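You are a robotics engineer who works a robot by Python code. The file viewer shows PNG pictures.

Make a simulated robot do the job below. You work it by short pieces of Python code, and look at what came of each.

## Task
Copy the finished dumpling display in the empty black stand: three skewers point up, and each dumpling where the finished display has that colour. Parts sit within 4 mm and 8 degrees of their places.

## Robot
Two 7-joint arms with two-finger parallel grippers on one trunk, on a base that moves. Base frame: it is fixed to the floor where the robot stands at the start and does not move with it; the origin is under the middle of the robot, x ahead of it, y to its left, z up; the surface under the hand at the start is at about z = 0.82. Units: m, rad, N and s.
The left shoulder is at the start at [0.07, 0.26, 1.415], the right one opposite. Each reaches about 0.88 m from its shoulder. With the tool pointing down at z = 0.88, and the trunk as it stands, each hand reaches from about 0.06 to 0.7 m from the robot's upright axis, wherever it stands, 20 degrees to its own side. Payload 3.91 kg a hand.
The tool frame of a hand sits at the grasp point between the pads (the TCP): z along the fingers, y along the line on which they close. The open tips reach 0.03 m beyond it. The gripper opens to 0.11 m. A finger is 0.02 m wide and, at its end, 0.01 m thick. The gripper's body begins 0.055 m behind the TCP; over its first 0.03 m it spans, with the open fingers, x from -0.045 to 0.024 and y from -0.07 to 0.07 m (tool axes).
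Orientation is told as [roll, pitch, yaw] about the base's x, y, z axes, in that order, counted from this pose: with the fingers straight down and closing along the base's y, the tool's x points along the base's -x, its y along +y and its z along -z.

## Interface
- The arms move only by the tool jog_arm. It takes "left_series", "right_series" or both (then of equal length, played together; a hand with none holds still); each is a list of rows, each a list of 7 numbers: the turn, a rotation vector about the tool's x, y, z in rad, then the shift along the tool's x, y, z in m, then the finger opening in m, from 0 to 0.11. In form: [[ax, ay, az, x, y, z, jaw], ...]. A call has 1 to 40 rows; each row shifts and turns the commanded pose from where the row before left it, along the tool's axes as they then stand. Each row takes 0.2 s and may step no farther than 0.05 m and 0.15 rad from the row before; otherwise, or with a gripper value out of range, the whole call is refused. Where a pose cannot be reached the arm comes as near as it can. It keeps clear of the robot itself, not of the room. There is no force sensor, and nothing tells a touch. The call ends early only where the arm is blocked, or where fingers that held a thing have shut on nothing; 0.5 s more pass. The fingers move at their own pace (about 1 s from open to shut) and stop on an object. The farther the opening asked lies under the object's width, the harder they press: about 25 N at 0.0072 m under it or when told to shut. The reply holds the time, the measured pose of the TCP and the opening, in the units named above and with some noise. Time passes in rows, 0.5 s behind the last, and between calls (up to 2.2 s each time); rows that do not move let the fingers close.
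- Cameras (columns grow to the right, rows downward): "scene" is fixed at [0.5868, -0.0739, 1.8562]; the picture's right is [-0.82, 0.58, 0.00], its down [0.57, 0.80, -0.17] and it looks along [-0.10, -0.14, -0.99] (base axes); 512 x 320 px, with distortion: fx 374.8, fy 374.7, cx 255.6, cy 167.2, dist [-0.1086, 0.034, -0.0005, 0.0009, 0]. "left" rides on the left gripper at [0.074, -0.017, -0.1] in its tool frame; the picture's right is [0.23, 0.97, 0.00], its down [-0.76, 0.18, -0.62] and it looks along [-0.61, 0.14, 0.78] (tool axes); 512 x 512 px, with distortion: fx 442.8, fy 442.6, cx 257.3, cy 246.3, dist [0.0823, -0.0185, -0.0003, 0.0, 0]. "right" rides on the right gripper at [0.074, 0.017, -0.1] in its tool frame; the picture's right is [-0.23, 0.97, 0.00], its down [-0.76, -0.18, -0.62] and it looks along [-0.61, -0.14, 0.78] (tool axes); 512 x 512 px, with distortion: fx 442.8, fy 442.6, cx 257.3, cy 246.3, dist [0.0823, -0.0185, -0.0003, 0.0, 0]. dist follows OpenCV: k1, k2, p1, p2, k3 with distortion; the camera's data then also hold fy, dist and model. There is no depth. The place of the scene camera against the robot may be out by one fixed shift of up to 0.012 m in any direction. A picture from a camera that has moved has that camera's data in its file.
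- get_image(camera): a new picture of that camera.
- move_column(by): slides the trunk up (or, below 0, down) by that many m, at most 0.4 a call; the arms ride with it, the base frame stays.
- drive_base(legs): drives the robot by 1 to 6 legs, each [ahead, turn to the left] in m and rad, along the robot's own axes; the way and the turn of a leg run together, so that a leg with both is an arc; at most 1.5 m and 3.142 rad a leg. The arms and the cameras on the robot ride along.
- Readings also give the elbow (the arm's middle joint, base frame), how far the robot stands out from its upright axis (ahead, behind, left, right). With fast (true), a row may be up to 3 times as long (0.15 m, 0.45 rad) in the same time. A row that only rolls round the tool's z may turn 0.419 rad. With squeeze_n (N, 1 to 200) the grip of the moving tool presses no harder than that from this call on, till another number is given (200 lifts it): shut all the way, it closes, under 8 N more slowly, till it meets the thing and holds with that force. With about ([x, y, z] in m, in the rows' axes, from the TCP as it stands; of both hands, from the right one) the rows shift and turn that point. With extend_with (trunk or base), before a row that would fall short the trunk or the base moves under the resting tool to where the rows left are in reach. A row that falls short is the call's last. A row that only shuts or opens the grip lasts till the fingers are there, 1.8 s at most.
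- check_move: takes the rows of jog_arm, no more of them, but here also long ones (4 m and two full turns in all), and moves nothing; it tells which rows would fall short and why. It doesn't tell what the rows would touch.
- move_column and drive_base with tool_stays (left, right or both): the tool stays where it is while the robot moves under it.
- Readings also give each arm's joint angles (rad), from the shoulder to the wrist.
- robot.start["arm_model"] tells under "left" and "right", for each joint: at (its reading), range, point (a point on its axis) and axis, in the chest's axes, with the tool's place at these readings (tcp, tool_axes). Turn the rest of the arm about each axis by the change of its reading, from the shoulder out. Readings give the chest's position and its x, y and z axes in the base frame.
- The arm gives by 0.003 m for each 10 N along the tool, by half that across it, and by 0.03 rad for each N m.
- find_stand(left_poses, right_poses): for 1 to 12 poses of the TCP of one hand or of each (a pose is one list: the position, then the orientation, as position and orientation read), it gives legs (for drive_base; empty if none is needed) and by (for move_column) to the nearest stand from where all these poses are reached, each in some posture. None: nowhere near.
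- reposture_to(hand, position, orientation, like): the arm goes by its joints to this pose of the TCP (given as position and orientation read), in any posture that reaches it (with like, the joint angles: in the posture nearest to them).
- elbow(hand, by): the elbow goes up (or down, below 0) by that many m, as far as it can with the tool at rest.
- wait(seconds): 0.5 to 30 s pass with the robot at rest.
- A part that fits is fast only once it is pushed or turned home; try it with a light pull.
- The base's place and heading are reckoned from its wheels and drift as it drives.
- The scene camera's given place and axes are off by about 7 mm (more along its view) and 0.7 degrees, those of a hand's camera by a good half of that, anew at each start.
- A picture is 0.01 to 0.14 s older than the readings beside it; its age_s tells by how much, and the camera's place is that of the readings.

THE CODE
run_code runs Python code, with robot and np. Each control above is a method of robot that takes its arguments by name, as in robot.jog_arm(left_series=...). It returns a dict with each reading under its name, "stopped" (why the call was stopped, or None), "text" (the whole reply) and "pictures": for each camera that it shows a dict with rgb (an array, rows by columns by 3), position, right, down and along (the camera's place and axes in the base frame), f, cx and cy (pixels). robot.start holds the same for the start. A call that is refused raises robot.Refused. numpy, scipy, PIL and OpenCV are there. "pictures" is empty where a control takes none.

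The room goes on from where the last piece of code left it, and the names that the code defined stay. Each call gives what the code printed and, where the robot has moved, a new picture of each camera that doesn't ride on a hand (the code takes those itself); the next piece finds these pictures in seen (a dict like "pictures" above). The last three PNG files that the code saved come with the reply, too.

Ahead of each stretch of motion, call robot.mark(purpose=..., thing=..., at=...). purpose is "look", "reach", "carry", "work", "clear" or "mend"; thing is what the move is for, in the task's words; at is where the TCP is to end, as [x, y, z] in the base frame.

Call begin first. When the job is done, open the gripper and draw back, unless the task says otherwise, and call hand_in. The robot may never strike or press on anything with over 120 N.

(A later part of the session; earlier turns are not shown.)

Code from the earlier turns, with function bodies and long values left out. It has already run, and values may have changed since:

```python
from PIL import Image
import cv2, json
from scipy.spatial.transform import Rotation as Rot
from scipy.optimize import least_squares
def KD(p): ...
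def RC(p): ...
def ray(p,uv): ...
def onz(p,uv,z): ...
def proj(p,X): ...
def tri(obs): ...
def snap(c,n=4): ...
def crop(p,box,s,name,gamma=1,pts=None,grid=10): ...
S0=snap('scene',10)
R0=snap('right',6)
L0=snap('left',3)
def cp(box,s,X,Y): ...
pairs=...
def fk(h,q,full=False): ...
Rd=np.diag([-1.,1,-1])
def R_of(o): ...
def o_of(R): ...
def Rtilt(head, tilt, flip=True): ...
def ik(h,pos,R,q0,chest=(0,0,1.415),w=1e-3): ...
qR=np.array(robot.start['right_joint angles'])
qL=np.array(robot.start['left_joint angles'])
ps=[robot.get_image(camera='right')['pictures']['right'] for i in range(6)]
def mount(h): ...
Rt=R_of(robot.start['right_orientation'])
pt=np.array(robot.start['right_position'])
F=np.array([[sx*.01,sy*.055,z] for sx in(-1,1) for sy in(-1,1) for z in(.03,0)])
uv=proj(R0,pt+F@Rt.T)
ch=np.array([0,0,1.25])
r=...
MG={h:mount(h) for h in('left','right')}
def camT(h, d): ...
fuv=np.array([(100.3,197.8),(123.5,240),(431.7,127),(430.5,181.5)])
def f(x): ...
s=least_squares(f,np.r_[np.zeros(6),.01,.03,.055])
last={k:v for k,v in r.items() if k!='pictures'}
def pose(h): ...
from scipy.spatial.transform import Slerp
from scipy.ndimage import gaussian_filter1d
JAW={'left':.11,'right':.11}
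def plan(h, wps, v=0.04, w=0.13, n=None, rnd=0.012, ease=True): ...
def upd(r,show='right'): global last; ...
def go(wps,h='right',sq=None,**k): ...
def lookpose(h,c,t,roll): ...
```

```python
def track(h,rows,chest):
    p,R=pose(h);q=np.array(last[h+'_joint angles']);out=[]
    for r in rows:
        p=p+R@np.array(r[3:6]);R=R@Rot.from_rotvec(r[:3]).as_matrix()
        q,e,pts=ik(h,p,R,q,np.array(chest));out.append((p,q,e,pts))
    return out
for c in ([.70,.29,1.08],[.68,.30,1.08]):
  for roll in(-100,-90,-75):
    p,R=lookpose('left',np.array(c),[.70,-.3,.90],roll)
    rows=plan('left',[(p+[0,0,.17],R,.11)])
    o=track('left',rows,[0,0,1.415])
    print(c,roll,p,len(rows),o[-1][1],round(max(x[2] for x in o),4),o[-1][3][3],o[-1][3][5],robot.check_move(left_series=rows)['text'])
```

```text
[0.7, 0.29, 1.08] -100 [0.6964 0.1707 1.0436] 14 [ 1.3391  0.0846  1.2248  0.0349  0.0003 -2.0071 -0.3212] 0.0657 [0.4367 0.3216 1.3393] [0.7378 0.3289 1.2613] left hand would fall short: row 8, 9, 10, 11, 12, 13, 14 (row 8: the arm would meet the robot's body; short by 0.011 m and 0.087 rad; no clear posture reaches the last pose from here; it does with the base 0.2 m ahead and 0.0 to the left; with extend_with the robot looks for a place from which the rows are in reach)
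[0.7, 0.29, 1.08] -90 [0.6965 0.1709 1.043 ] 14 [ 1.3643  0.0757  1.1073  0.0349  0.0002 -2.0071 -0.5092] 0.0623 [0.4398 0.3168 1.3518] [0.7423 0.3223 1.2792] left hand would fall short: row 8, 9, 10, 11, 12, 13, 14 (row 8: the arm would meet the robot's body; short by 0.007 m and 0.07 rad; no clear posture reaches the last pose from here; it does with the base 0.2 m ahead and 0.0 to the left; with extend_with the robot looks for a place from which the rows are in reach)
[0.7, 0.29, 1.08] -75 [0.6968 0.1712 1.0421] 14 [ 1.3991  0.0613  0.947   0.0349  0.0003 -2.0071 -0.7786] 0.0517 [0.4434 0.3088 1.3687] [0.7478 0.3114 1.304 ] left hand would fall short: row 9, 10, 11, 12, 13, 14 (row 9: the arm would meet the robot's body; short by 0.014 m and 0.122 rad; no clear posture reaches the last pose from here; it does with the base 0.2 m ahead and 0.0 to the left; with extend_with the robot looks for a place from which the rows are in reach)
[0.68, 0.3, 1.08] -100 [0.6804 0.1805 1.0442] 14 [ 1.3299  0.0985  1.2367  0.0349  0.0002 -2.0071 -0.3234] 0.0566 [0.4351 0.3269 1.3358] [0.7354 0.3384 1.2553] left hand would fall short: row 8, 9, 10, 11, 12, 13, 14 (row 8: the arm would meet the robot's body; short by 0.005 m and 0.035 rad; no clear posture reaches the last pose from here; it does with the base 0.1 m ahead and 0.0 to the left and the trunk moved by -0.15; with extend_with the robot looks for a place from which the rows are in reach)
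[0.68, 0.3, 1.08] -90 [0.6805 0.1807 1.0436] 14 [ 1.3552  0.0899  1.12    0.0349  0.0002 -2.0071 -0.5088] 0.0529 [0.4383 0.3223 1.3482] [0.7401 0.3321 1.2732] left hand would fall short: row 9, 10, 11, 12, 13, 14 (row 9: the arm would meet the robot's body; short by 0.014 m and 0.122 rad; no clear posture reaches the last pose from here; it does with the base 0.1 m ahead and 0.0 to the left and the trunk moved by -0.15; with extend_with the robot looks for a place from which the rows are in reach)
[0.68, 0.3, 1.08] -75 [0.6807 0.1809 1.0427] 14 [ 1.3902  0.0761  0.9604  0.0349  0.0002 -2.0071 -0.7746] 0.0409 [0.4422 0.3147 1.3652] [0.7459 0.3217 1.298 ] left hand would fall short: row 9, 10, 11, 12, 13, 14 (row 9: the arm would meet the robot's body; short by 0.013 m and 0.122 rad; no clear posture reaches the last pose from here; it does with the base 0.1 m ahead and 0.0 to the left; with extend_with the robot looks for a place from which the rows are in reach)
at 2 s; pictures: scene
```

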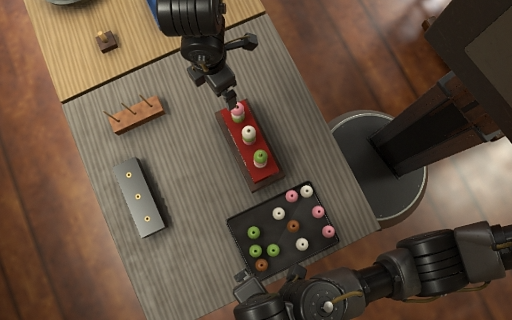

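```python
for c in ([.72,.29,1.08],[.68,.29,1.08],[.64,.28,1.08]):
  for roll in(-20,-10,0,15,30,45,60):
    p,R=lookpose('left',np.array(c),[.70,-.3,.89],roll)
    rows=plan('left',[(p+[0,0,.17],R,.11)])
    o=track('left',rows,[0,0,1.415])
    print(c,roll,len(rows),o[-1][1],round(max(x[2] for x in o),4),o[-1][3][3],robot.check_move(left_series=rows)['text'][:130])
```

```text
[0.72, 0.29, 1.08] -20 16 [ 1.4226 -0.0195  0.5999  0.1823 -0.0106 -1.8506 -1.609 ] 0.0051 [0.448  0.2707 1.3845] left hand would fall short: row 6, 7, 8, 9, 10, 11, 12, 13, 14, 15, 16 (row 6: the arm would meet the robot's body; short by 0.006
[0.72, 0.29, 1.08] -10 16 [ 1.3173 -0.0611  0.8025  0.4252 -0.6378 -1.944  -1.2022] 0.0037 [0.4421 0.2597 1.3409] left hand would fall short: row 5, 7, 8, 9, 10, 11, 12, 13, 14, 15, 16 (row 5: joint 5, 6 at its end (1 is at the shoulder); short
[0.72, 0.29, 1.08] 0 17 [ 1.1771 -0.1826  0.565   0.8457 -0.0068 -2.0071 -1.8851] 0.0012 [0.4263 0.2081 1.2954] left hand would fall short: row 5, 6, 7, 8, 9, 10, 11, 12, 13, 14, 15, 16, 17 (row 5: the arm would meet the robot's body; short b
[0.72, 0.29, 1.08] 15 18 [ 1.1572 -0.2576  0.8814  0.9895 -0.675  -1.9942 -1.6124] 0.0 [0.4184 0.1872 1.2837] left hand would fall short: row 5, 6, 7, 8, 9, 10, 11, 12, 13, 14, 15, 16, 17 (row 5: the arm would meet the robot's body; short b
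[0.72, 0.29, 1.08] 30 20 [ 1.1218 -0.3258  0.9831  1.1472 -0.7909 -1.9372 -1.7976] 0.0 [0.4077 0.1639 1.2714] left hand would fall short: row 6, 7, 8, 9, 10, 11, 12, 13, 14, 15, 16, 17, 18, 19 (row 6: the arm would meet the robot's body; sh
[0.72, 0.29, 1.08] 45 21 [ 1.1792 -0.3443  1.2754  1.1344 -1.278  -1.9132 -1.7257] 0.0 [0.4117 0.1607 1.2837] left hand would fall short: row 6, 7, 8, 9, 10, 11, 12, 13, 14, 15, 16, 17, 18, 19, 20 (row 6: the arm would meet the robot's body
[0.72, 0.29, 1.08] 60 22 [ 1.2127 -0.3626  1.4855  1.1592 -1.4661 -1.8634 -1.9077] 0.0009 [0.4123 0.1552 1.2897] left hand would fall short: row 17, 18, 19, 20, 21 (row 17: the arm would meet the robot's body; short by 0.004 m and 0.052 rad; a
[0.68, 0.29, 1.08] -20 15 [ 1.359   0.0299  0.9916  0.1717 -1.0865 -2.0071 -0.5806] 0.027 [0.4423 0.2978 1.3523] left hand would fall short: row 3, 4, 5, 6, 7, 8, 9, 10, 11, 12, 13, 14, 15 (row 3: the arm would meet the robot's body; short by 
[0.68, 0.29, 1.08] -10 16 [ 1.4448 -0.1008  0.1626  0.1701  1.3717 -2.0063 -2.9403] 0.0305 [0.4476 0.2274 1.3982] left hand would fall short: row 3, 4, 5, 6, 7, 8, 9, 10, 11, 12, 13, 14, 15, 16 (row 3: the arm would meet the robot's body; short
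[0.68, 0.29, 1.08] 0 17 [ 1.0857 -0.2347  0.5473  1.0329 -0.0004 -2.0071 -1.8379] 0.0288 [0.411  0.1882 1.2652] left hand would fall short: row 4, 5, 6, 7, 8, 9, 10, 11, 12, 13, 14, 15, 16, 17 (row 4: the arm would meet the robot's body; shor
[0.68, 0.29, 1.08] 15 18 [ 0.9842 -0.3022  0.5456  1.3031 -0.     -2.0071 -2.0542] 0.0126 [0.3893 0.1632 1.2346] left hand would fall short: row 4, 5, 6, 7, 8, 9, 10, 11, 12, 13, 14, 15, 16, 17 (row 4: the arm would meet the robot's body; shor
[0.68, 0.29, 1.08] 30 19 [ 0.9796 -0.3985  0.7554  1.4429 -0.2991 -1.9811 -2.1197] 0.0 [0.3788 0.1333 1.2349] left hand would fall short: row 4, 5, 6, 7, 8, 9, 10, 11, 12, 13, 14, 15, 16, 17, 18 (row 4: the arm would meet the robot's body; 
[0.68, 0.29, 1.08] 45 20 [ 0.8923 -0.4009  0.5851  1.5484  0.2627 -1.8876 -2.7485] 0.0 [0.3625 0.1286 1.2124] left hand would fall short: row 5, 6, 7, 8, 9, 10, 11, 12, 13, 14, 15, 16, 17, 18, 19 (row 5: the arm would meet the robot's body;
[0.68, 0.29, 1.08] 60 22 [ 1.2856 -0.4014  1.6778  1.2563 -1.4661 -1.9974 -2.0087] 0.0281 [0.4146 0.1411 1.3105] left hand would fall short: row 6, 7, 8, 9, 10, 11, 12, 13, 14, 15, 16, 17, 18, 19, 20, 21 (row 6: the arm would meet the robot's 
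[0.64, 0.28, 1.08] -20 15 [ 1.3621  0.0669  1.0514  0.0349 -1.4332 -2.0071 -0.182 ] 0.0511 [0.4405 0.3127 1.3523] left hand would fall short: row 3, 4, 5, 6, 7, 8, 9, 10, 11, 12, 13, 14, 15 (row 3: the arm would meet the robot's body; short by 
[0.64, 0.28, 1.08] -10 15 [ 1.0392 -0.2723  0.5377  1.0893 -0.0001 -2.0071 -1.6371] 0.0588 [0.4012 0.174  1.2512] left hand would fall short: row 3, 4, 5, 6, 7, 8, 9, 10, 11, 12, 13, 14, 15 (row 3: the arm would meet the robot's body; short by 
[0.64, 0.28, 1.08] 0 16 [ 0.934  -0.326   0.4958  1.34    0.     -2.0071 -1.7697] 0.0468 [0.3781 0.1533 1.2211] left hand would fall short: row 3, 4, 5, 6, 7, 8, 9, 10, 11, 12, 13, 14, 15, 16 (row 3: the arm would meet the robot's body; short
[0.64, 0.28, 1.08] 15 17 [ 0.8685 -0.3651  0.4866  1.5189  0.     -2.0071 -1.9814] 0.0247 [0.3613 0.1389 1.2044] left hand would fall short: row 4, 5, 6, 7, 8, 9, 10, 11, 12, 13, 14, 15, 16, 17 (row 4: the arm would meet the robot's body; shor
[0.64, 0.28, 1.08] 30 19 [ 0.838  -0.4014  0.5141  1.6358  0.0316 -2.0071 -2.2404] 0.0018 [0.3512 0.1266 1.1982] left hand would fall short: row 4, 5, 6, 7, 8, 9, 10, 11, 12, 13, 14, 15, 16, 17, 18 (row 4: the arm would meet the robot's body; 
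[0.64, 0.28, 1.08] 45 20 [ 0.7741 -0.4011  0.418   1.7175  0.4024 -1.9192 -2.7253] 0.0 [0.3371 0.1243 1.1823] left hand would fall short: row 5, 6, 7, 8, 9, 10, 11, 12, 13, 14, 15, 16, 17, 18, 19 (row 5: the arm would meet the robot's body;
[0.64, 0.28, 1.08] 60 21 [ 0.7434 -0.4014  0.3574  1.7752  0.5685 -1.8714 -3.002 ] 0.021 [0.3298 0.1226 1.1753] left hand would fall short: row 5, 6, 7, 8, 9, 10, 11, 12, 13, 14, 15, 16, 17, 18, 19, 20 (row 5: the arm would meet the robot's b
at 2 s; pictures: scene
```

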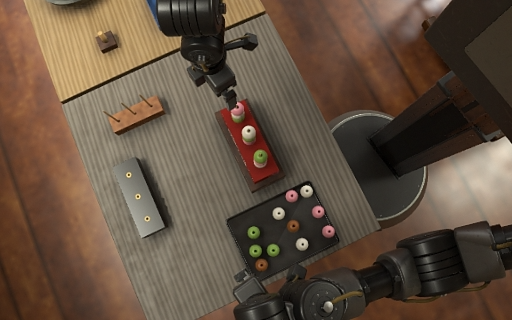

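```python
for c in ([.76,.29,1.08],[.72,.31,1.08],[.68,.33,1.08]):
  for roll in(60,75,90,105):
    p,R=lookpose('left',np.array(c),[.74,-.3,.89],roll)
    for via in (0,1):
        w=[(p+[0,0,.17],R,.11)]
        if via: w=[((p+[0,0,.17]+pose('left')[0])/2+[.03,0,0],Rot.from_euler('y',-50,degrees=True).as_matrix()@Rtilt(-45,0,False),.11)]+w
        rows=plan('left',w)
        o=track('left',rows,[0,0,1.415])
        print(c,roll,via,len(rows),o[-1][1],round(max(x[2] for x in o),4),o[-1][3][3],o[-1][3][5],robot.check_move(left_series=rows)['text'][:90])
```

```text
[0.76, 0.29, 1.08] 60 0 22 [ 1.0522 -0.0123  0.5908  0.8476 -1.401  -1.1195 -1.4348] 0.0 [0.4114 0.2731 1.2499] [0.661  0.2983 1.3125] every row is in reach
[0.76, 0.29, 1.08] 60 1 23 [ 1.1057  0.3667 -0.4803  0.9836 -1.1624 -0.2475 -0.863 ] 0.0 [0.4025 0.3827 1.2789] [0.661  0.2983 1.3125] every row is in reach
[0.76, 0.29, 1.08] 75 0 24 [ 0.9548  0.2294 -0.0268  1.0005 -1.2227 -0.4299 -1.336 ] 0.0 [0.3886 0.3457 1.2274] [0.6496 0.3071 1.2862] every row is in reach
[0.76, 0.29, 1.08] 75 1 24 [ 1.0729  0.4909 -0.7377  1.1361 -0.8571 -0.0009 -0.9259] 0.0 [0.3826 0.4204 1.2711] [0.6496 0.3071 1.2862] every row is in reach
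[0.76, 0.29, 1.08] 90 0 25 [ 0.9935  0.4935 -0.6945  1.141  -0.7376  0.1238 -1.1897] 0.0 [0.3699 0.4222 1.248 ] [0.6459 0.3164 1.2579] every row is in reach
[0.76, 0.29, 1.08] 90 1 26 [ 1.0885  0.5762 -1.0022  1.186  -0.5122  0.2165 -0.996 ] 0.0 [0.3713 0.4446 1.276 ] [0.6459 0.3164 1.2579] every row is in reach
[0.76, 0.29, 1.08] 105 0 27 [ 1.3243 -0.3683  1.5519  1.0863  0.5976 -1.6904  1.7384] 0.0073 [0.4231 0.1532 1.3268] [0.65   0.3254 1.2296] left hand would fall short: row 10, 11, 12, 14 (row 10: the arm is stretched; short by 0.0
[0.76, 0.29, 1.08] 105 1 27 [ 1.1307  0.6026 -1.263   1.1442 -0.1538  0.4248 -1.0477] 0.0 [0.371  0.4505 1.2835] [0.65   0.3254 1.2295] every row is in reach
[0.72, 0.31, 1.08] 60 0 22 [ 1.1797 -0.3208  1.4058  1.1533 -1.4661 -1.7842 -1.8298] 0.0 [0.4126 0.1703 1.2792] [0.6206 0.3123 1.3125] every row is in reach
[0.72, 0.31, 1.08] 60 1 23 [ 0.966   0.3985 -0.3113  1.2387 -1.2419 -0.3894 -0.7425] 0.0 [0.3765 0.3985 1.239 ] [0.6206 0.3123 1.3124] every row is in reach
[0.72, 0.31, 1.08] 75 0 23 [ 0.8348  0.1959  0.1497  1.2426 -1.3349 -0.573  -1.2302] 0.0 [0.3648 0.3386 1.1893] [0.6087 0.3201 1.286 ] every row is in reach
[0.72, 0.31, 1.08] 75 1 24 [ 0.939   0.556  -0.6006  1.3675 -0.8782 -0.1395 -0.8478] 0.0 [0.3518 0.4452 1.2404] [0.6087 0.3201 1.286 ] every row is in reach
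[0.72, 0.31, 1.08] 90 0 25 [ 0.8683  0.5754 -0.6138  1.3774 -0.7019  0.0013 -1.1026] 0.0 [0.3359 0.4513 1.223 ] [0.6044 0.3288 1.2577] every row is in reach
[0.72, 0.31, 1.08] 90 1 25 [ 0.9701  0.6677 -0.8951  1.4051 -0.5002  0.0723 -0.9554] 0.0 [0.3383 0.4757 1.2546] [0.6044 0.3288 1.2576] every row is in reach
[0.72, 0.31, 1.08] 105 0 26 [ 1.1595  0.7382 -1.4477  1.3658  0.0595  0.2772 -0.914 ] 0.0 [0.3469 0.4923 1.2983] [0.6079 0.3378 1.2292] every row is in reach
[0.72, 0.31, 1.08] 105 1 27 [ 1.0395  0.7146 -1.1886  1.364  -0.1332  0.2738 -1.0463] 0.0 [0.3384 0.4866 1.2706] [0.6078 0.3378 1.2292] every row is in reach
[0.68, 0.33, 1.08] 60 0 21 [ 1.3216 -0.4014  1.7587  1.3741 -1.4661 -1.9956 -2.0619] 0.0163 [0.4174 0.1407 1.3206] [0.5854 0.3312 1.3118] left hand would fall short: row 6, 7, 8, 9, 10, 11, 12, 13, 14, 15, 16, 17, 18, 19, 20, 21
[0.68, 0.33, 1.08] 60 1 22 [ 0.8479  0.388  -0.1251  1.4356 -1.3639 -0.5101 -0.6429] 0.0 [0.354  0.4    1.2055] [0.5806 0.3267 1.3124] every row is in reach
[0.68, 0.33, 1.08] 75 0 23 [ 0.7518  0.1601  0.2935  1.4382 -1.4661 -0.662  -1.1147] 0.0 [0.3457 0.3296 1.1635] [0.5683 0.3335 1.2859] left hand would fall short: row 7, 8, 9, 10, 11, 12, 13, 14, 15, 16, 17, 18, 19, 20, 21, 2
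[0.68, 0.33, 1.08] 75 1 23 [ 0.808   0.5947 -0.4545  1.5566 -0.9199 -0.2504 -0.7847] 0.0 [0.3212 0.4611 1.2133] [0.5683 0.3335 1.2859] every row is in reach
[0.68, 0.33, 1.08] 90 0 24 [ 0.7488  0.6432 -0.5314  1.5688 -0.6763 -0.0954 -1.0361] 0.0 [0.302  0.4748 1.2045] [0.5634 0.3417 1.2574] every row is in reach
[0.68, 0.33, 1.08] 90 1 25 [ 0.8481  0.7427 -0.7877  1.5874 -0.4904 -0.0419 -0.9225] 0.0 [0.3045 0.5001 1.2372] [0.5634 0.3417 1.2574] every row is in reach
[0.68, 0.33, 1.08] 105 0 26 [ 1.1621  0.8486 -1.5303  1.5439  0.1667  0.1504 -0.8853] 0.0 [0.3212 0.5239 1.3074] [0.5664 0.3505 1.2289] every row is in reach
[0.68, 0.33, 1.08] 105 1 26 [ 0.9424  0.8113 -1.1176  1.5454 -0.104   0.1541 -1.0462] 0.0 [0.305  0.5156 1.2609] [0.5664 0.3505 1.2289] every row is in reach
at 2 s; pictures: scene
```

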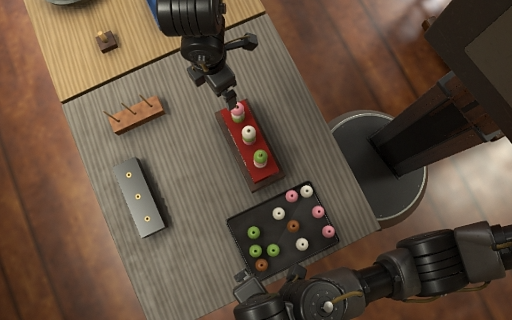

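```python
pL,RL=lookpose('left',np.array([.76,.28,1.07]),[.64,-.3,.89],78)
rl=plan('left',[(pL+[0,0,.17],RL,.11)])
rr=plan('right',[([.58,-.485,1.175],Rtilt(-5,5,False),.11)],n=len(rl))
c=robot.check_move(left_series=rl,right_series=rr)['text'];print(c)
if c.startswith('every'):
    robot.mark(purpose='reach',thing='skewer',at=[.58,-.485,1.175])
    upd(robot.jog_arm(left_series=rl,right_series=rr),'both')
    def snap(c,n=6):
        ps=[robot.get_image(camera=c)['pictures'][c] for i in range(n)]
        p=dict(ps[-1]);p['rgb']=np.mean([q['rgb'].astype(float) for q in ps],0).round().astype(np.uint8)
        for k in('position','right','down','along'): p[k]=np.mean([q[k] for q in ps],0)
        p['r']=dict(last);p['cam']=c;return p
    R1=snap('right');L1=snap('left');S1=snap('scene')
    p,R=pose('right');print(R.T@(R1['position']-p))
    crop(R1,(0,0,512,512),2,'a.png',grid=50);crop(L1,(0,0,512,512),2,'b.png',grid=50)
```

```text
every row is in reach
STOPPED stopped in row 3 (left hand): the arm was blocked (arm near the robot's body); the commanded pose is now the measured one time: 2.4
left_position: [0.6521, 0.0461, 1.1164]
left_orientation: [0.002, -0.019, -0.026]
left_grip_width: 0.1099
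left_joint angles: [0.894, -0.272, -0.25, 1.058, 0.051, -1.965, 0.297]
left_elbow: [0.3718, 0.1523, 1.2098]
right_position: [0.4691, -0.3816, 1.0879]
right_orientation: [0.001, 0.003, 0.001]
right_grip_width: 0.11
right_joint angles: [1.457, 0.953, -1.627, 1.869, -1.449, -0.105, 2.484]
right_elbow: [0.3127, -0.5498, 1.3847]
left joints allow a turn about the tool's z of: [0.0, -3.84]
right joints allow a turn about the tool's z of: [0.524, -5.585]
trunk travel left (down, up): [-0.925, 0.015]
robot x, y, heading: [0.0016, -0.0019, 0.003]
stands out: [0.698, 0.284, 0.329, 0.622]
chest position: [0.0, -0.0004, 1.4149]
chest axes: [[1.0, 0.0, -0.0004], [0.0, 1.0, 0.0006], [0.0004, -0.0006, 1.0]]
stopped in row 3 (left hand): the arm was blocked (arm near the robot's body); the commanded pose is now the measured one
left t 2.4 [0.6521, 0.0461, 1.1164] [0.002, -0.019, -0.026] jaw 0.1099 q [0.894, -0.272, -0.25, 1.058, 0.051, -1.965, 0.297] elb [0.3718, 0.1523, 1.2098] chest 1.4149
right t 2.4 [0.4691, -0.3816, 1.0879] [0.001, 0.003, 0.001] jaw 0.11 q [1.457, 0.953, -1.627, 1.869, -1.449, -0.105, 2.484] elb [0.3127, -0.5498, 1.3847] chest 1.4149
[ 0.0733  0.0181 -0.0997]
at 2 s; pictures: scene, a.png, b.png
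```

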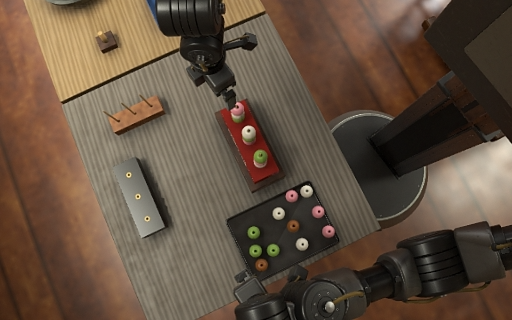

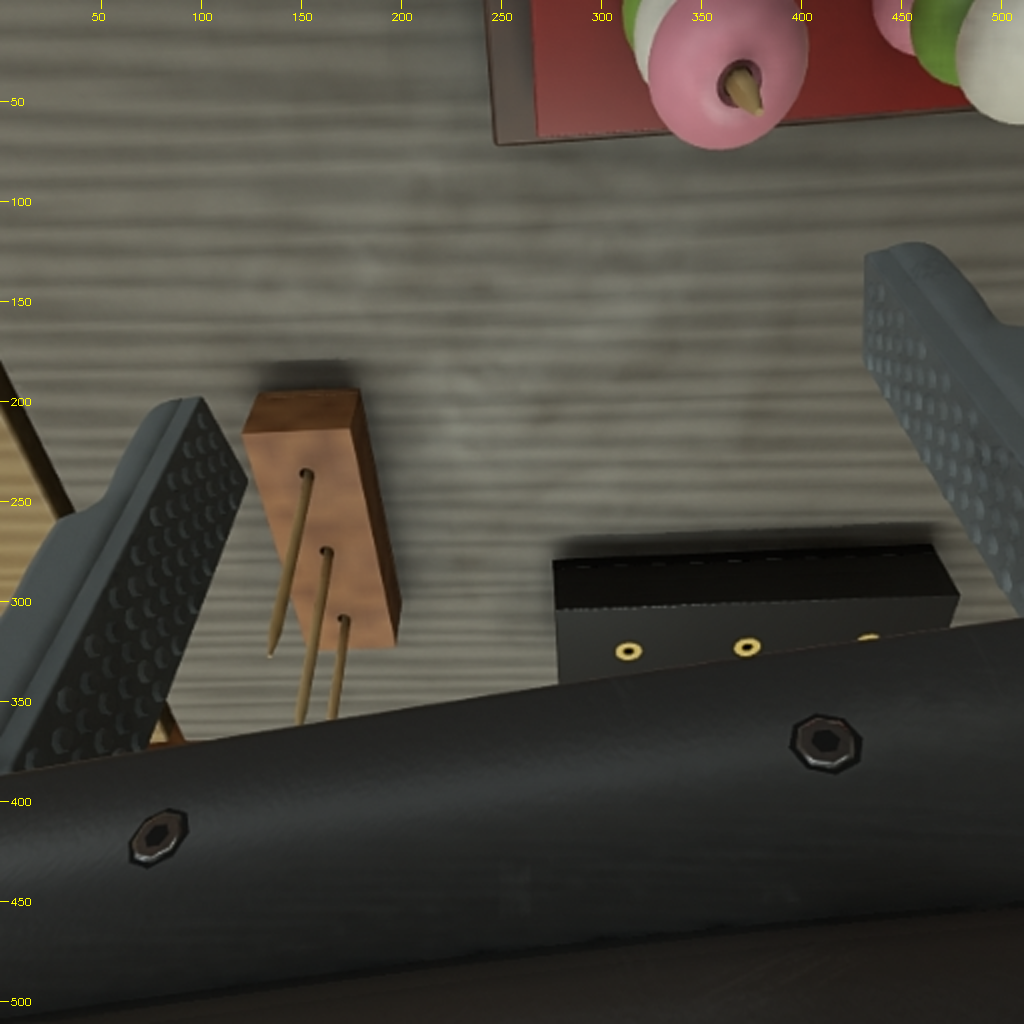

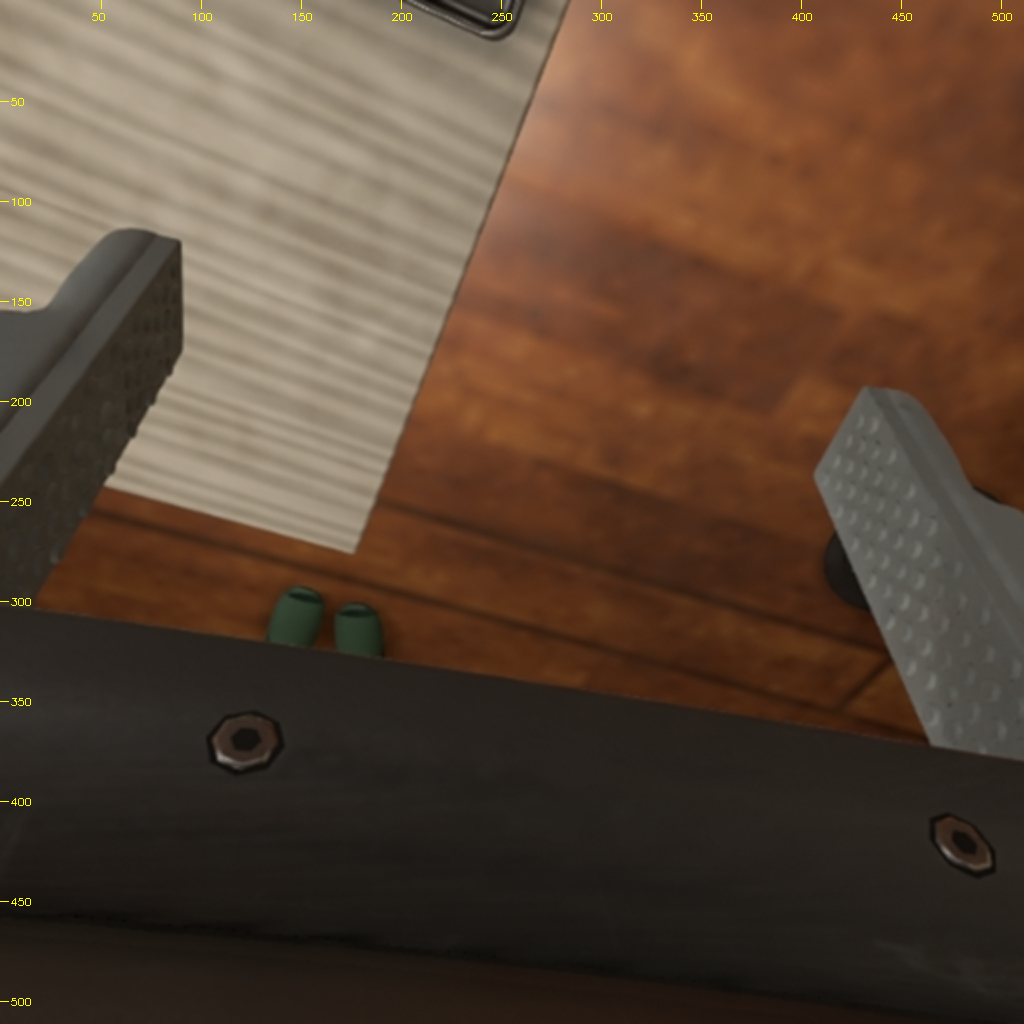

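```python
print(R1['position'],R0['position'],fk('right',last['right_joint angles'])[0])
p0=pose('left')[0]
w=[(p0+[.045,.02,.04],Rtilt(0,25,False),.11),(p0+[.08,.06,.08],Rot.from_euler('y',-50,degrees=True).as_matrix()@Rtilt(-40,0,False),.11),(pL+[0,0,.17],RL,.11)]
rl=plan('left',w,rnd=.05)
o=track('left',rl,[0,0,1.415]);print([x[1] for x in o[::4]])
rr=plan('right',[([.58,-.485,1.175],Rtilt(-5,5,False),.11)],n=len(rl))
c=robot.check_move(left_series=rl,right_series=rr)['text'];print(c)
if c.startswith('every'):
    robot.mark(purpose='reach',thing='skewer',at=[.58,-.485,1.175])
    upd(robot.jog_arm(left_series=rl,right_series=rr),'both')
    R2=snap('right');L2=snap('left');S2=snap('scene')
    p,R=pose('right');print(R.T@(R2['position']-p))
    crop(R2,(0,0,512,512),2,'a.png',grid=50);crop(L2,(0,0,512,512),2,'b.png',grid=50)
```

```text
[ 0.3961 -0.3637  1.1878] [ 0.3953 -0.3606  1.1891] [ 0.4686 -0.3806 -0.328 ]
[array([ 0.888 , -0.2645, -0.2605,  1.0846,  0.0488, -1.9446,  0.2996]), array([ 0.8343, -0.1401, -0.4067,  1.3308,  0.0222, -1.7155,  0.3332]), array([ 0.8255, -0.0026, -0.5014,  1.4495, -0.1478, -1.5305,  0.1451]), array([ 0.7774,  0.1352, -0.4942,  1.5539, -0.3627, -1.2378, -0.0572]), array([ 0.7611,  0.2843, -0.4732,  1.5617, -0.5894, -0.8316, -0.2538]), array([ 0.8277,  0.4134, -0.5156,  1.434 , -0.7339, -0.3754, -0.5552]), array([ 1.0059,  0.4761, -0.6526,  1.1515, -0.9062,  0.0683, -0.9707])]
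every row is in reach
left t 8.5 [0.7367, 0.1625, 1.203] [1.199, 0.239, -2.725] jaw 0.1099 q [1.065, 0.482, -0.703, 1.066, -0.963, 0.168, -1.096] elb [0.3837, 0.4179, 1.2676] chest 1.4135
right t 8.5 [0.5803, -0.4816, 1.1758] [0.001, -0.088, -0.084] jaw 0.11 q [1.88, 0.862, -2.079, 1.347, -1.272, 0.208, 2.135] elb [0.3292, -0.5309, 1.4796] chest 1.4135
[ 0.0717  0.0171 -0.0998]
at 8 s; pictures: scene, a.png, b.png
```

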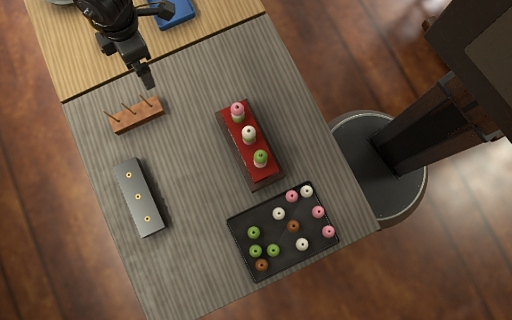

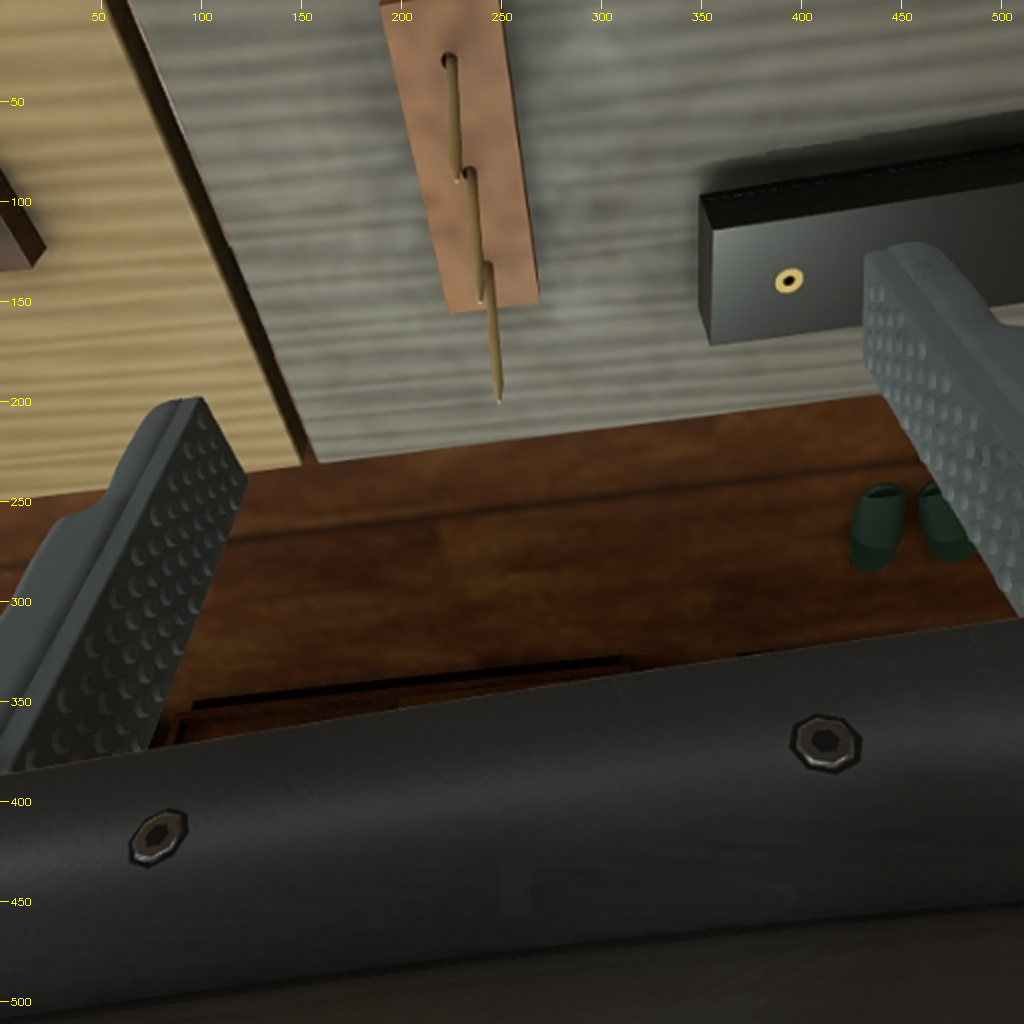

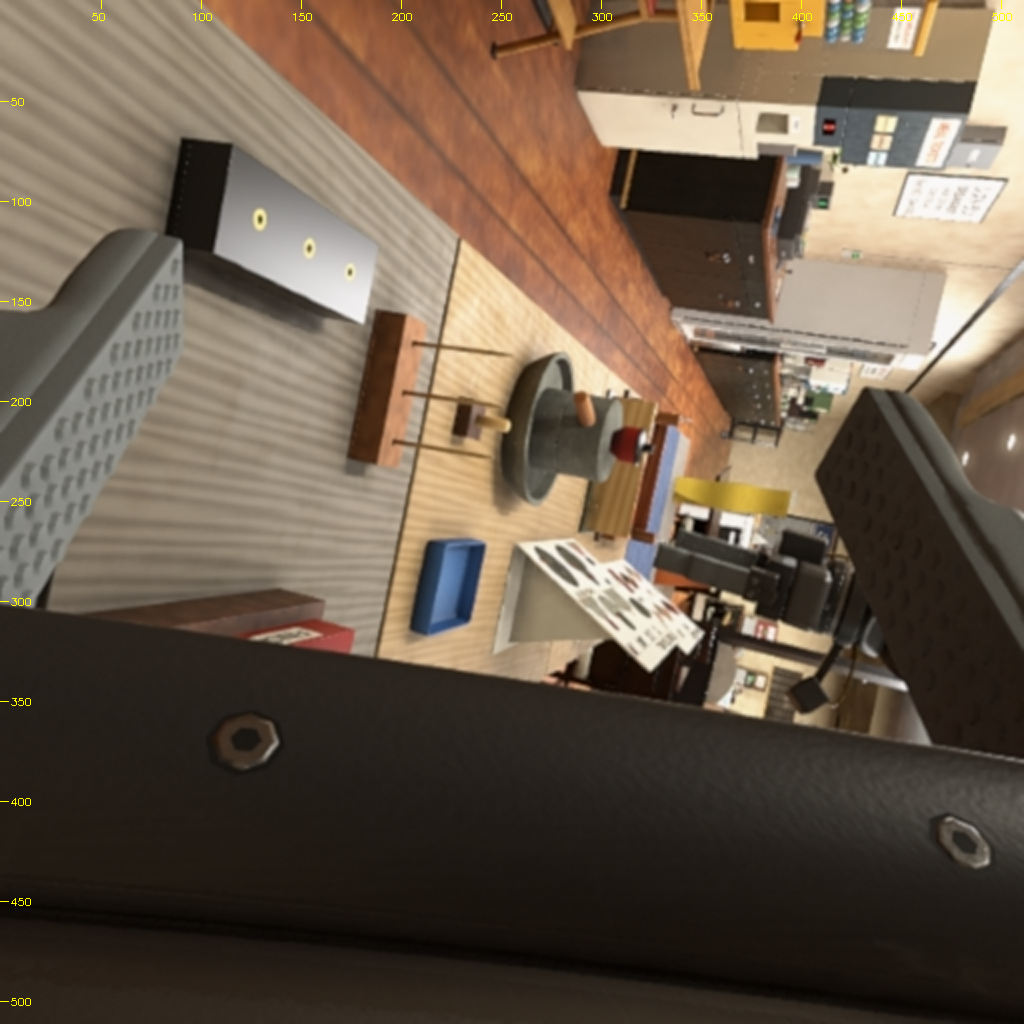

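```python
robot.mark(purpose='reach',thing='skewer',at=[.58,-.482,1.006])
upd(robot.move_column(by=-.17),'both')
R3=snap('right');L3=snap('left');S3=snap('scene')
p,R=pose('right');print(R.T@(R3['position']-p))
crop(R3,(0,0,512,512),2,'a.png',grid=50);crop(L3,(0,0,512,512),2,'b.png',grid=50)
a=cv2.resize(np.rot90(L2['rgb'][255:345,235:365]),None,fx=6,fy=6,interpolation=cv2.INTER_CUBIC)
b_=cv2.resize(np.rot90(L3['rgb'][265:355,290:420]),None,fx=6,fy=6,interpolation=cv2.INTER_CUBIC)
Image.fromarray(np.hstack([a,b_])).save('c.png')
```

```text
left t 11.3 [0.7374, 0.1628, 1.0355] [1.199, 0.239, -2.725] jaw 0.1099 q [1.063, 0.478, -0.696, 1.065, -0.967, 0.162, -1.1] elb [0.3812, 0.4166, 1.1013] chest 1.246
right t 11.3 [0.5805, -0.4831, 1.0074] [0.001, -0.088, -0.084] jaw 0.11 q [1.885, 0.862, -2.093, 1.351, -1.264, 0.213, 2.138] elb [0.3296, -0.5313, 1.315] chest 1.246
[ 0.073   0.0179 -0.0994]
at 11 s; pictures: scene, a.png, b.png, c.png
```

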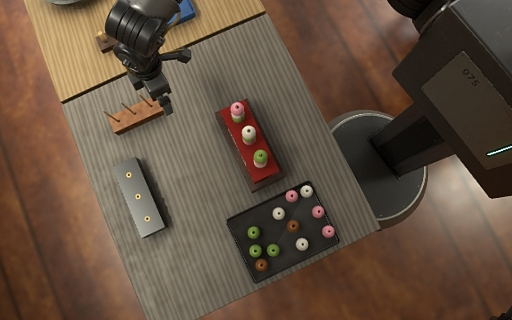

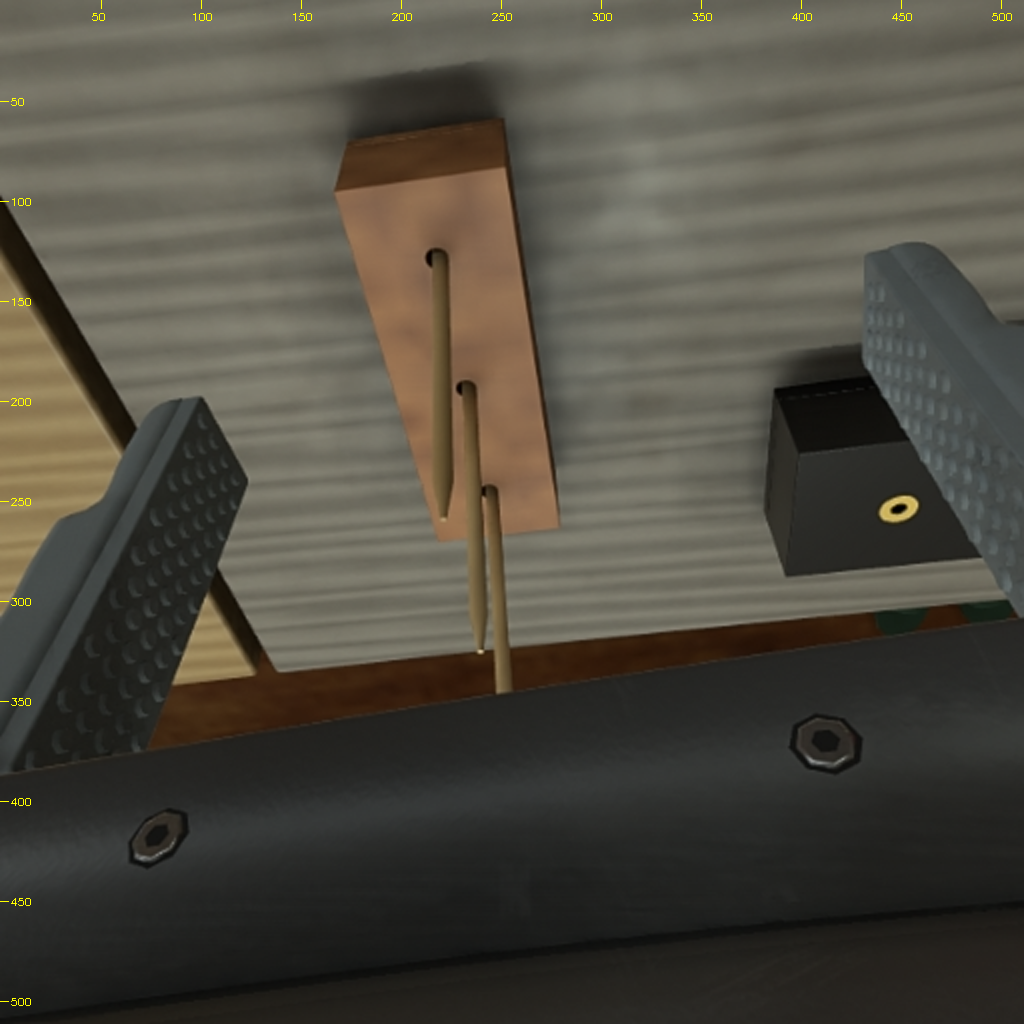

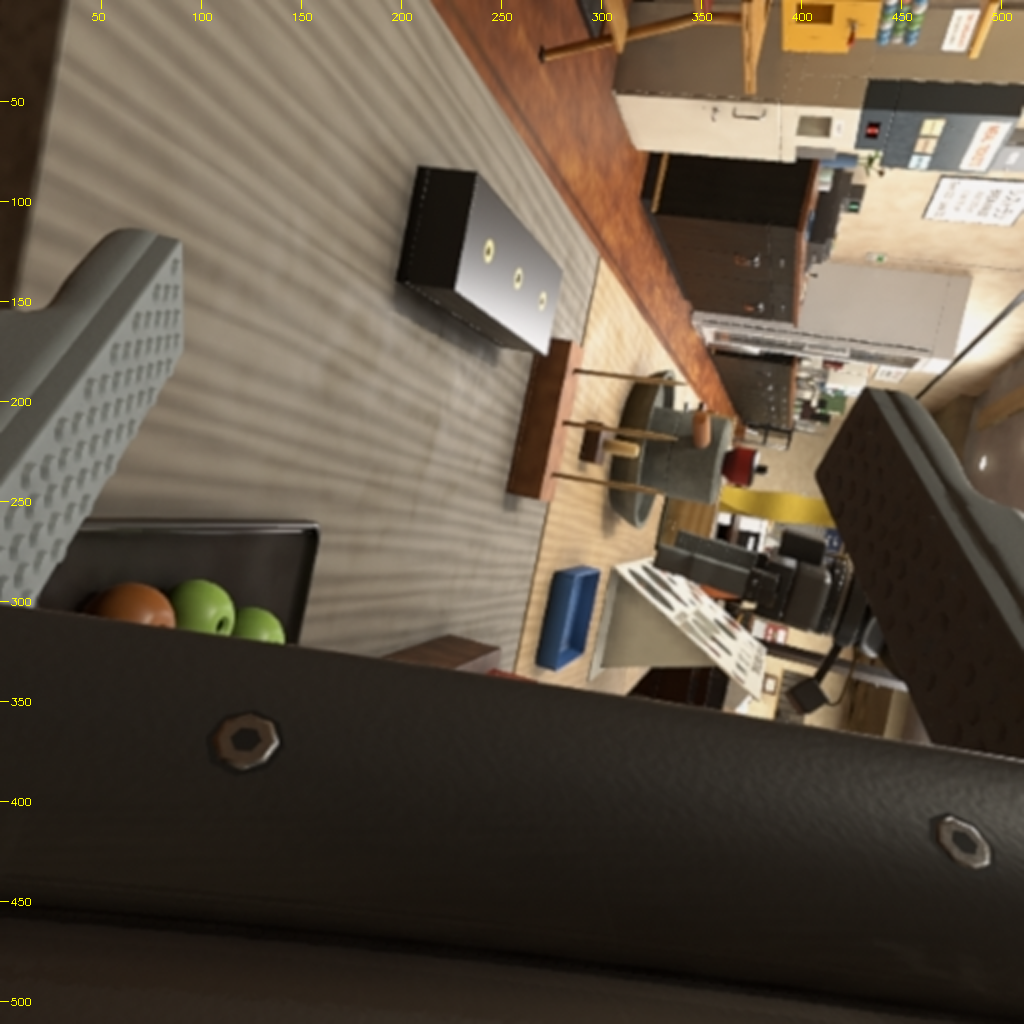

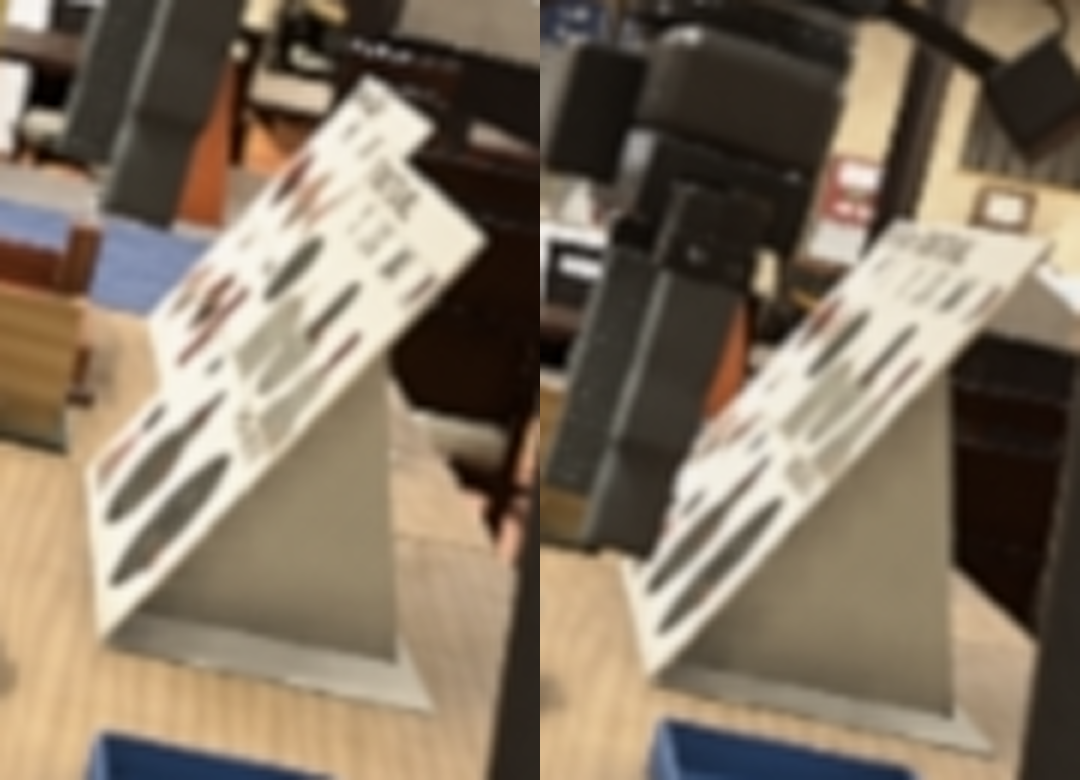

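```python
def ringc(p,uv,r=14):
    x,y=int(round(uv[0])),int(round(uv[1]));x0,y0=max(x-r,0),max(y-r,0)
    im=p['rgb'][y0:y+r+1,x0:x+r+1].astype(np.float32)
    w=(im[...,0]+im[...,1])/2-im[...,2];s=8
    w=cv2.resize(w,None,fx=s,fy=s,interpolation=cv2.INTER_CUBIC)
    bg=np.percentile(w,20);m=(w>(bg+np.percentile(w,98))/2).astype(np.uint8)
    cs=cv2.findContours(m,cv2.RETR_EXTERNAL,cv2.CHAIN_APPROX_NONE)[0];c=max(cs,key=lambda c:cv2.contourArea(cv2.convexHull(c)))
    M=cv2.moments(cv2.convexHull(c))
    return (x0+(M['m10']/M['m00']+.5)/s-.5,y0+(M['m01']/M['m00']+.5)/s-.5)
V={'R0':R0,'R2':R2,'R3':R3,'L2':L2,'L3':L3,'S0':S0}
R0['r']={k:v for k,v in robot.start.items() if k!='pictures'};R0['cam']='right';S0['cam']='scene'
OB={k:{} for k in V}
for k,(a,d) in pairs.items():
    OB['S0'][k]=cp((90,80),6,*a);OB['R0'][k]=cp((100,170),3,*d)
OB['S0'].update(h3=cp((90,80),6,344,832),tip2=cp((90,80),6,189,138),tip3=cp((90,80),6,80,186))
h=lambda x,y:(x/2-.25,y/2-.25)
OB['R2']=dict(h1=h(789,280),r1=h(449,60),r2=h(469,173),tip1=h(457,181),tip2=h(480,301),tip3=h(499,402),rc3=h(538,301),rc4=h(449,314),sc1=h(713,229),sc4=h(712,345),sb1=h(699,195))
OB['R3']=dict(h1=h(898,509),r1=h(437,258),r2=h(466,388),r3=h(489,491),tip1=h(443,519),tip2=h(480,652),rc1=h(335,191),rc2=h(507,166),rc3=h(557,527),rc4=h(439,541),rb2=h(503,118),sc1=h(799,453),sc4=h(786,576),sb1=h(775,389))
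OB['L2']=dict(h1=h(350,271),h2=h(309,248),h3=h(260,219),r1=h(394,441),r2=h(404,392),r3=h(413,343),tip1=h(490,457),tip3=h(512,355),sc2=h(213,252),sc3=h(234,143),sc1=h(363,324))
OB['L3']=dict(h1=h(542,300),h2=h(518,278),h3=h(488,251),r1=h(553,474),r2=h(564,422),r3=h(575,371),sc2=h(455,290),sc3=h(477,171),sc1=h(547,355),tip2=h(676,438))
for v in OB:
    for k in OB[v]:
        if k[0]=='h': OB[v][k]=ringc(V[v],OB[v][k],{'S':6,'L':8,'R':13}[v[0]])
def tiles(items,name,r=10,s=8,cols=8,gamma=.7):
    T=[]
    for lab,p,uv,*o in items:
        M=np.array([[1/s,0,uv[0]-r],[0,1/s,uv[1]-r]])
        im=cv2.warpAffine(p['rgb'],M,(2*r*s,2*r*s),flags=cv2.INTER_CUBIC|cv2.WARP_INVERSE_MAP)
        im=(255*(im/255.)**gamma).astype(np.uint8)
        cv2.drawMarker(im,(r*s,r*s),(0,255,255),cv2.MARKER_CROSS,7,1)
        for q in (np.array(o[0]).reshape(-1,2) if o else []): cv2.circle(im,(int(round((q[0]-uv[0]+r)*s)),int(round((q[1]-uv[1]+r)*s))),1,(255,0,0),-1)
        cv2.putText(im,lab,(2,12),0,.4,(255,255,0),1);im[:,-1]=255;im[-1]=255;T.append(im)
    cols=min(cols,len(T))
    while len(T)%cols: T.append(T[0]*0)
    Image.fromarray(np.vstack([np.hstack(T[i:i+cols]) for i in range(0,len(T),cols)])).save(name)
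tiles([(v+' '+k,V[v],uv) for v in('R0','R2','R3') for k,uv in OB[v].items()],'a.png')
tiles([(v+' '+k,V[v],uv) for v in('L2','L3','S0') for k,uv in OB[v].items()],'b.png')
```

```text
at 11 s; pictures: a.png, b.png
```

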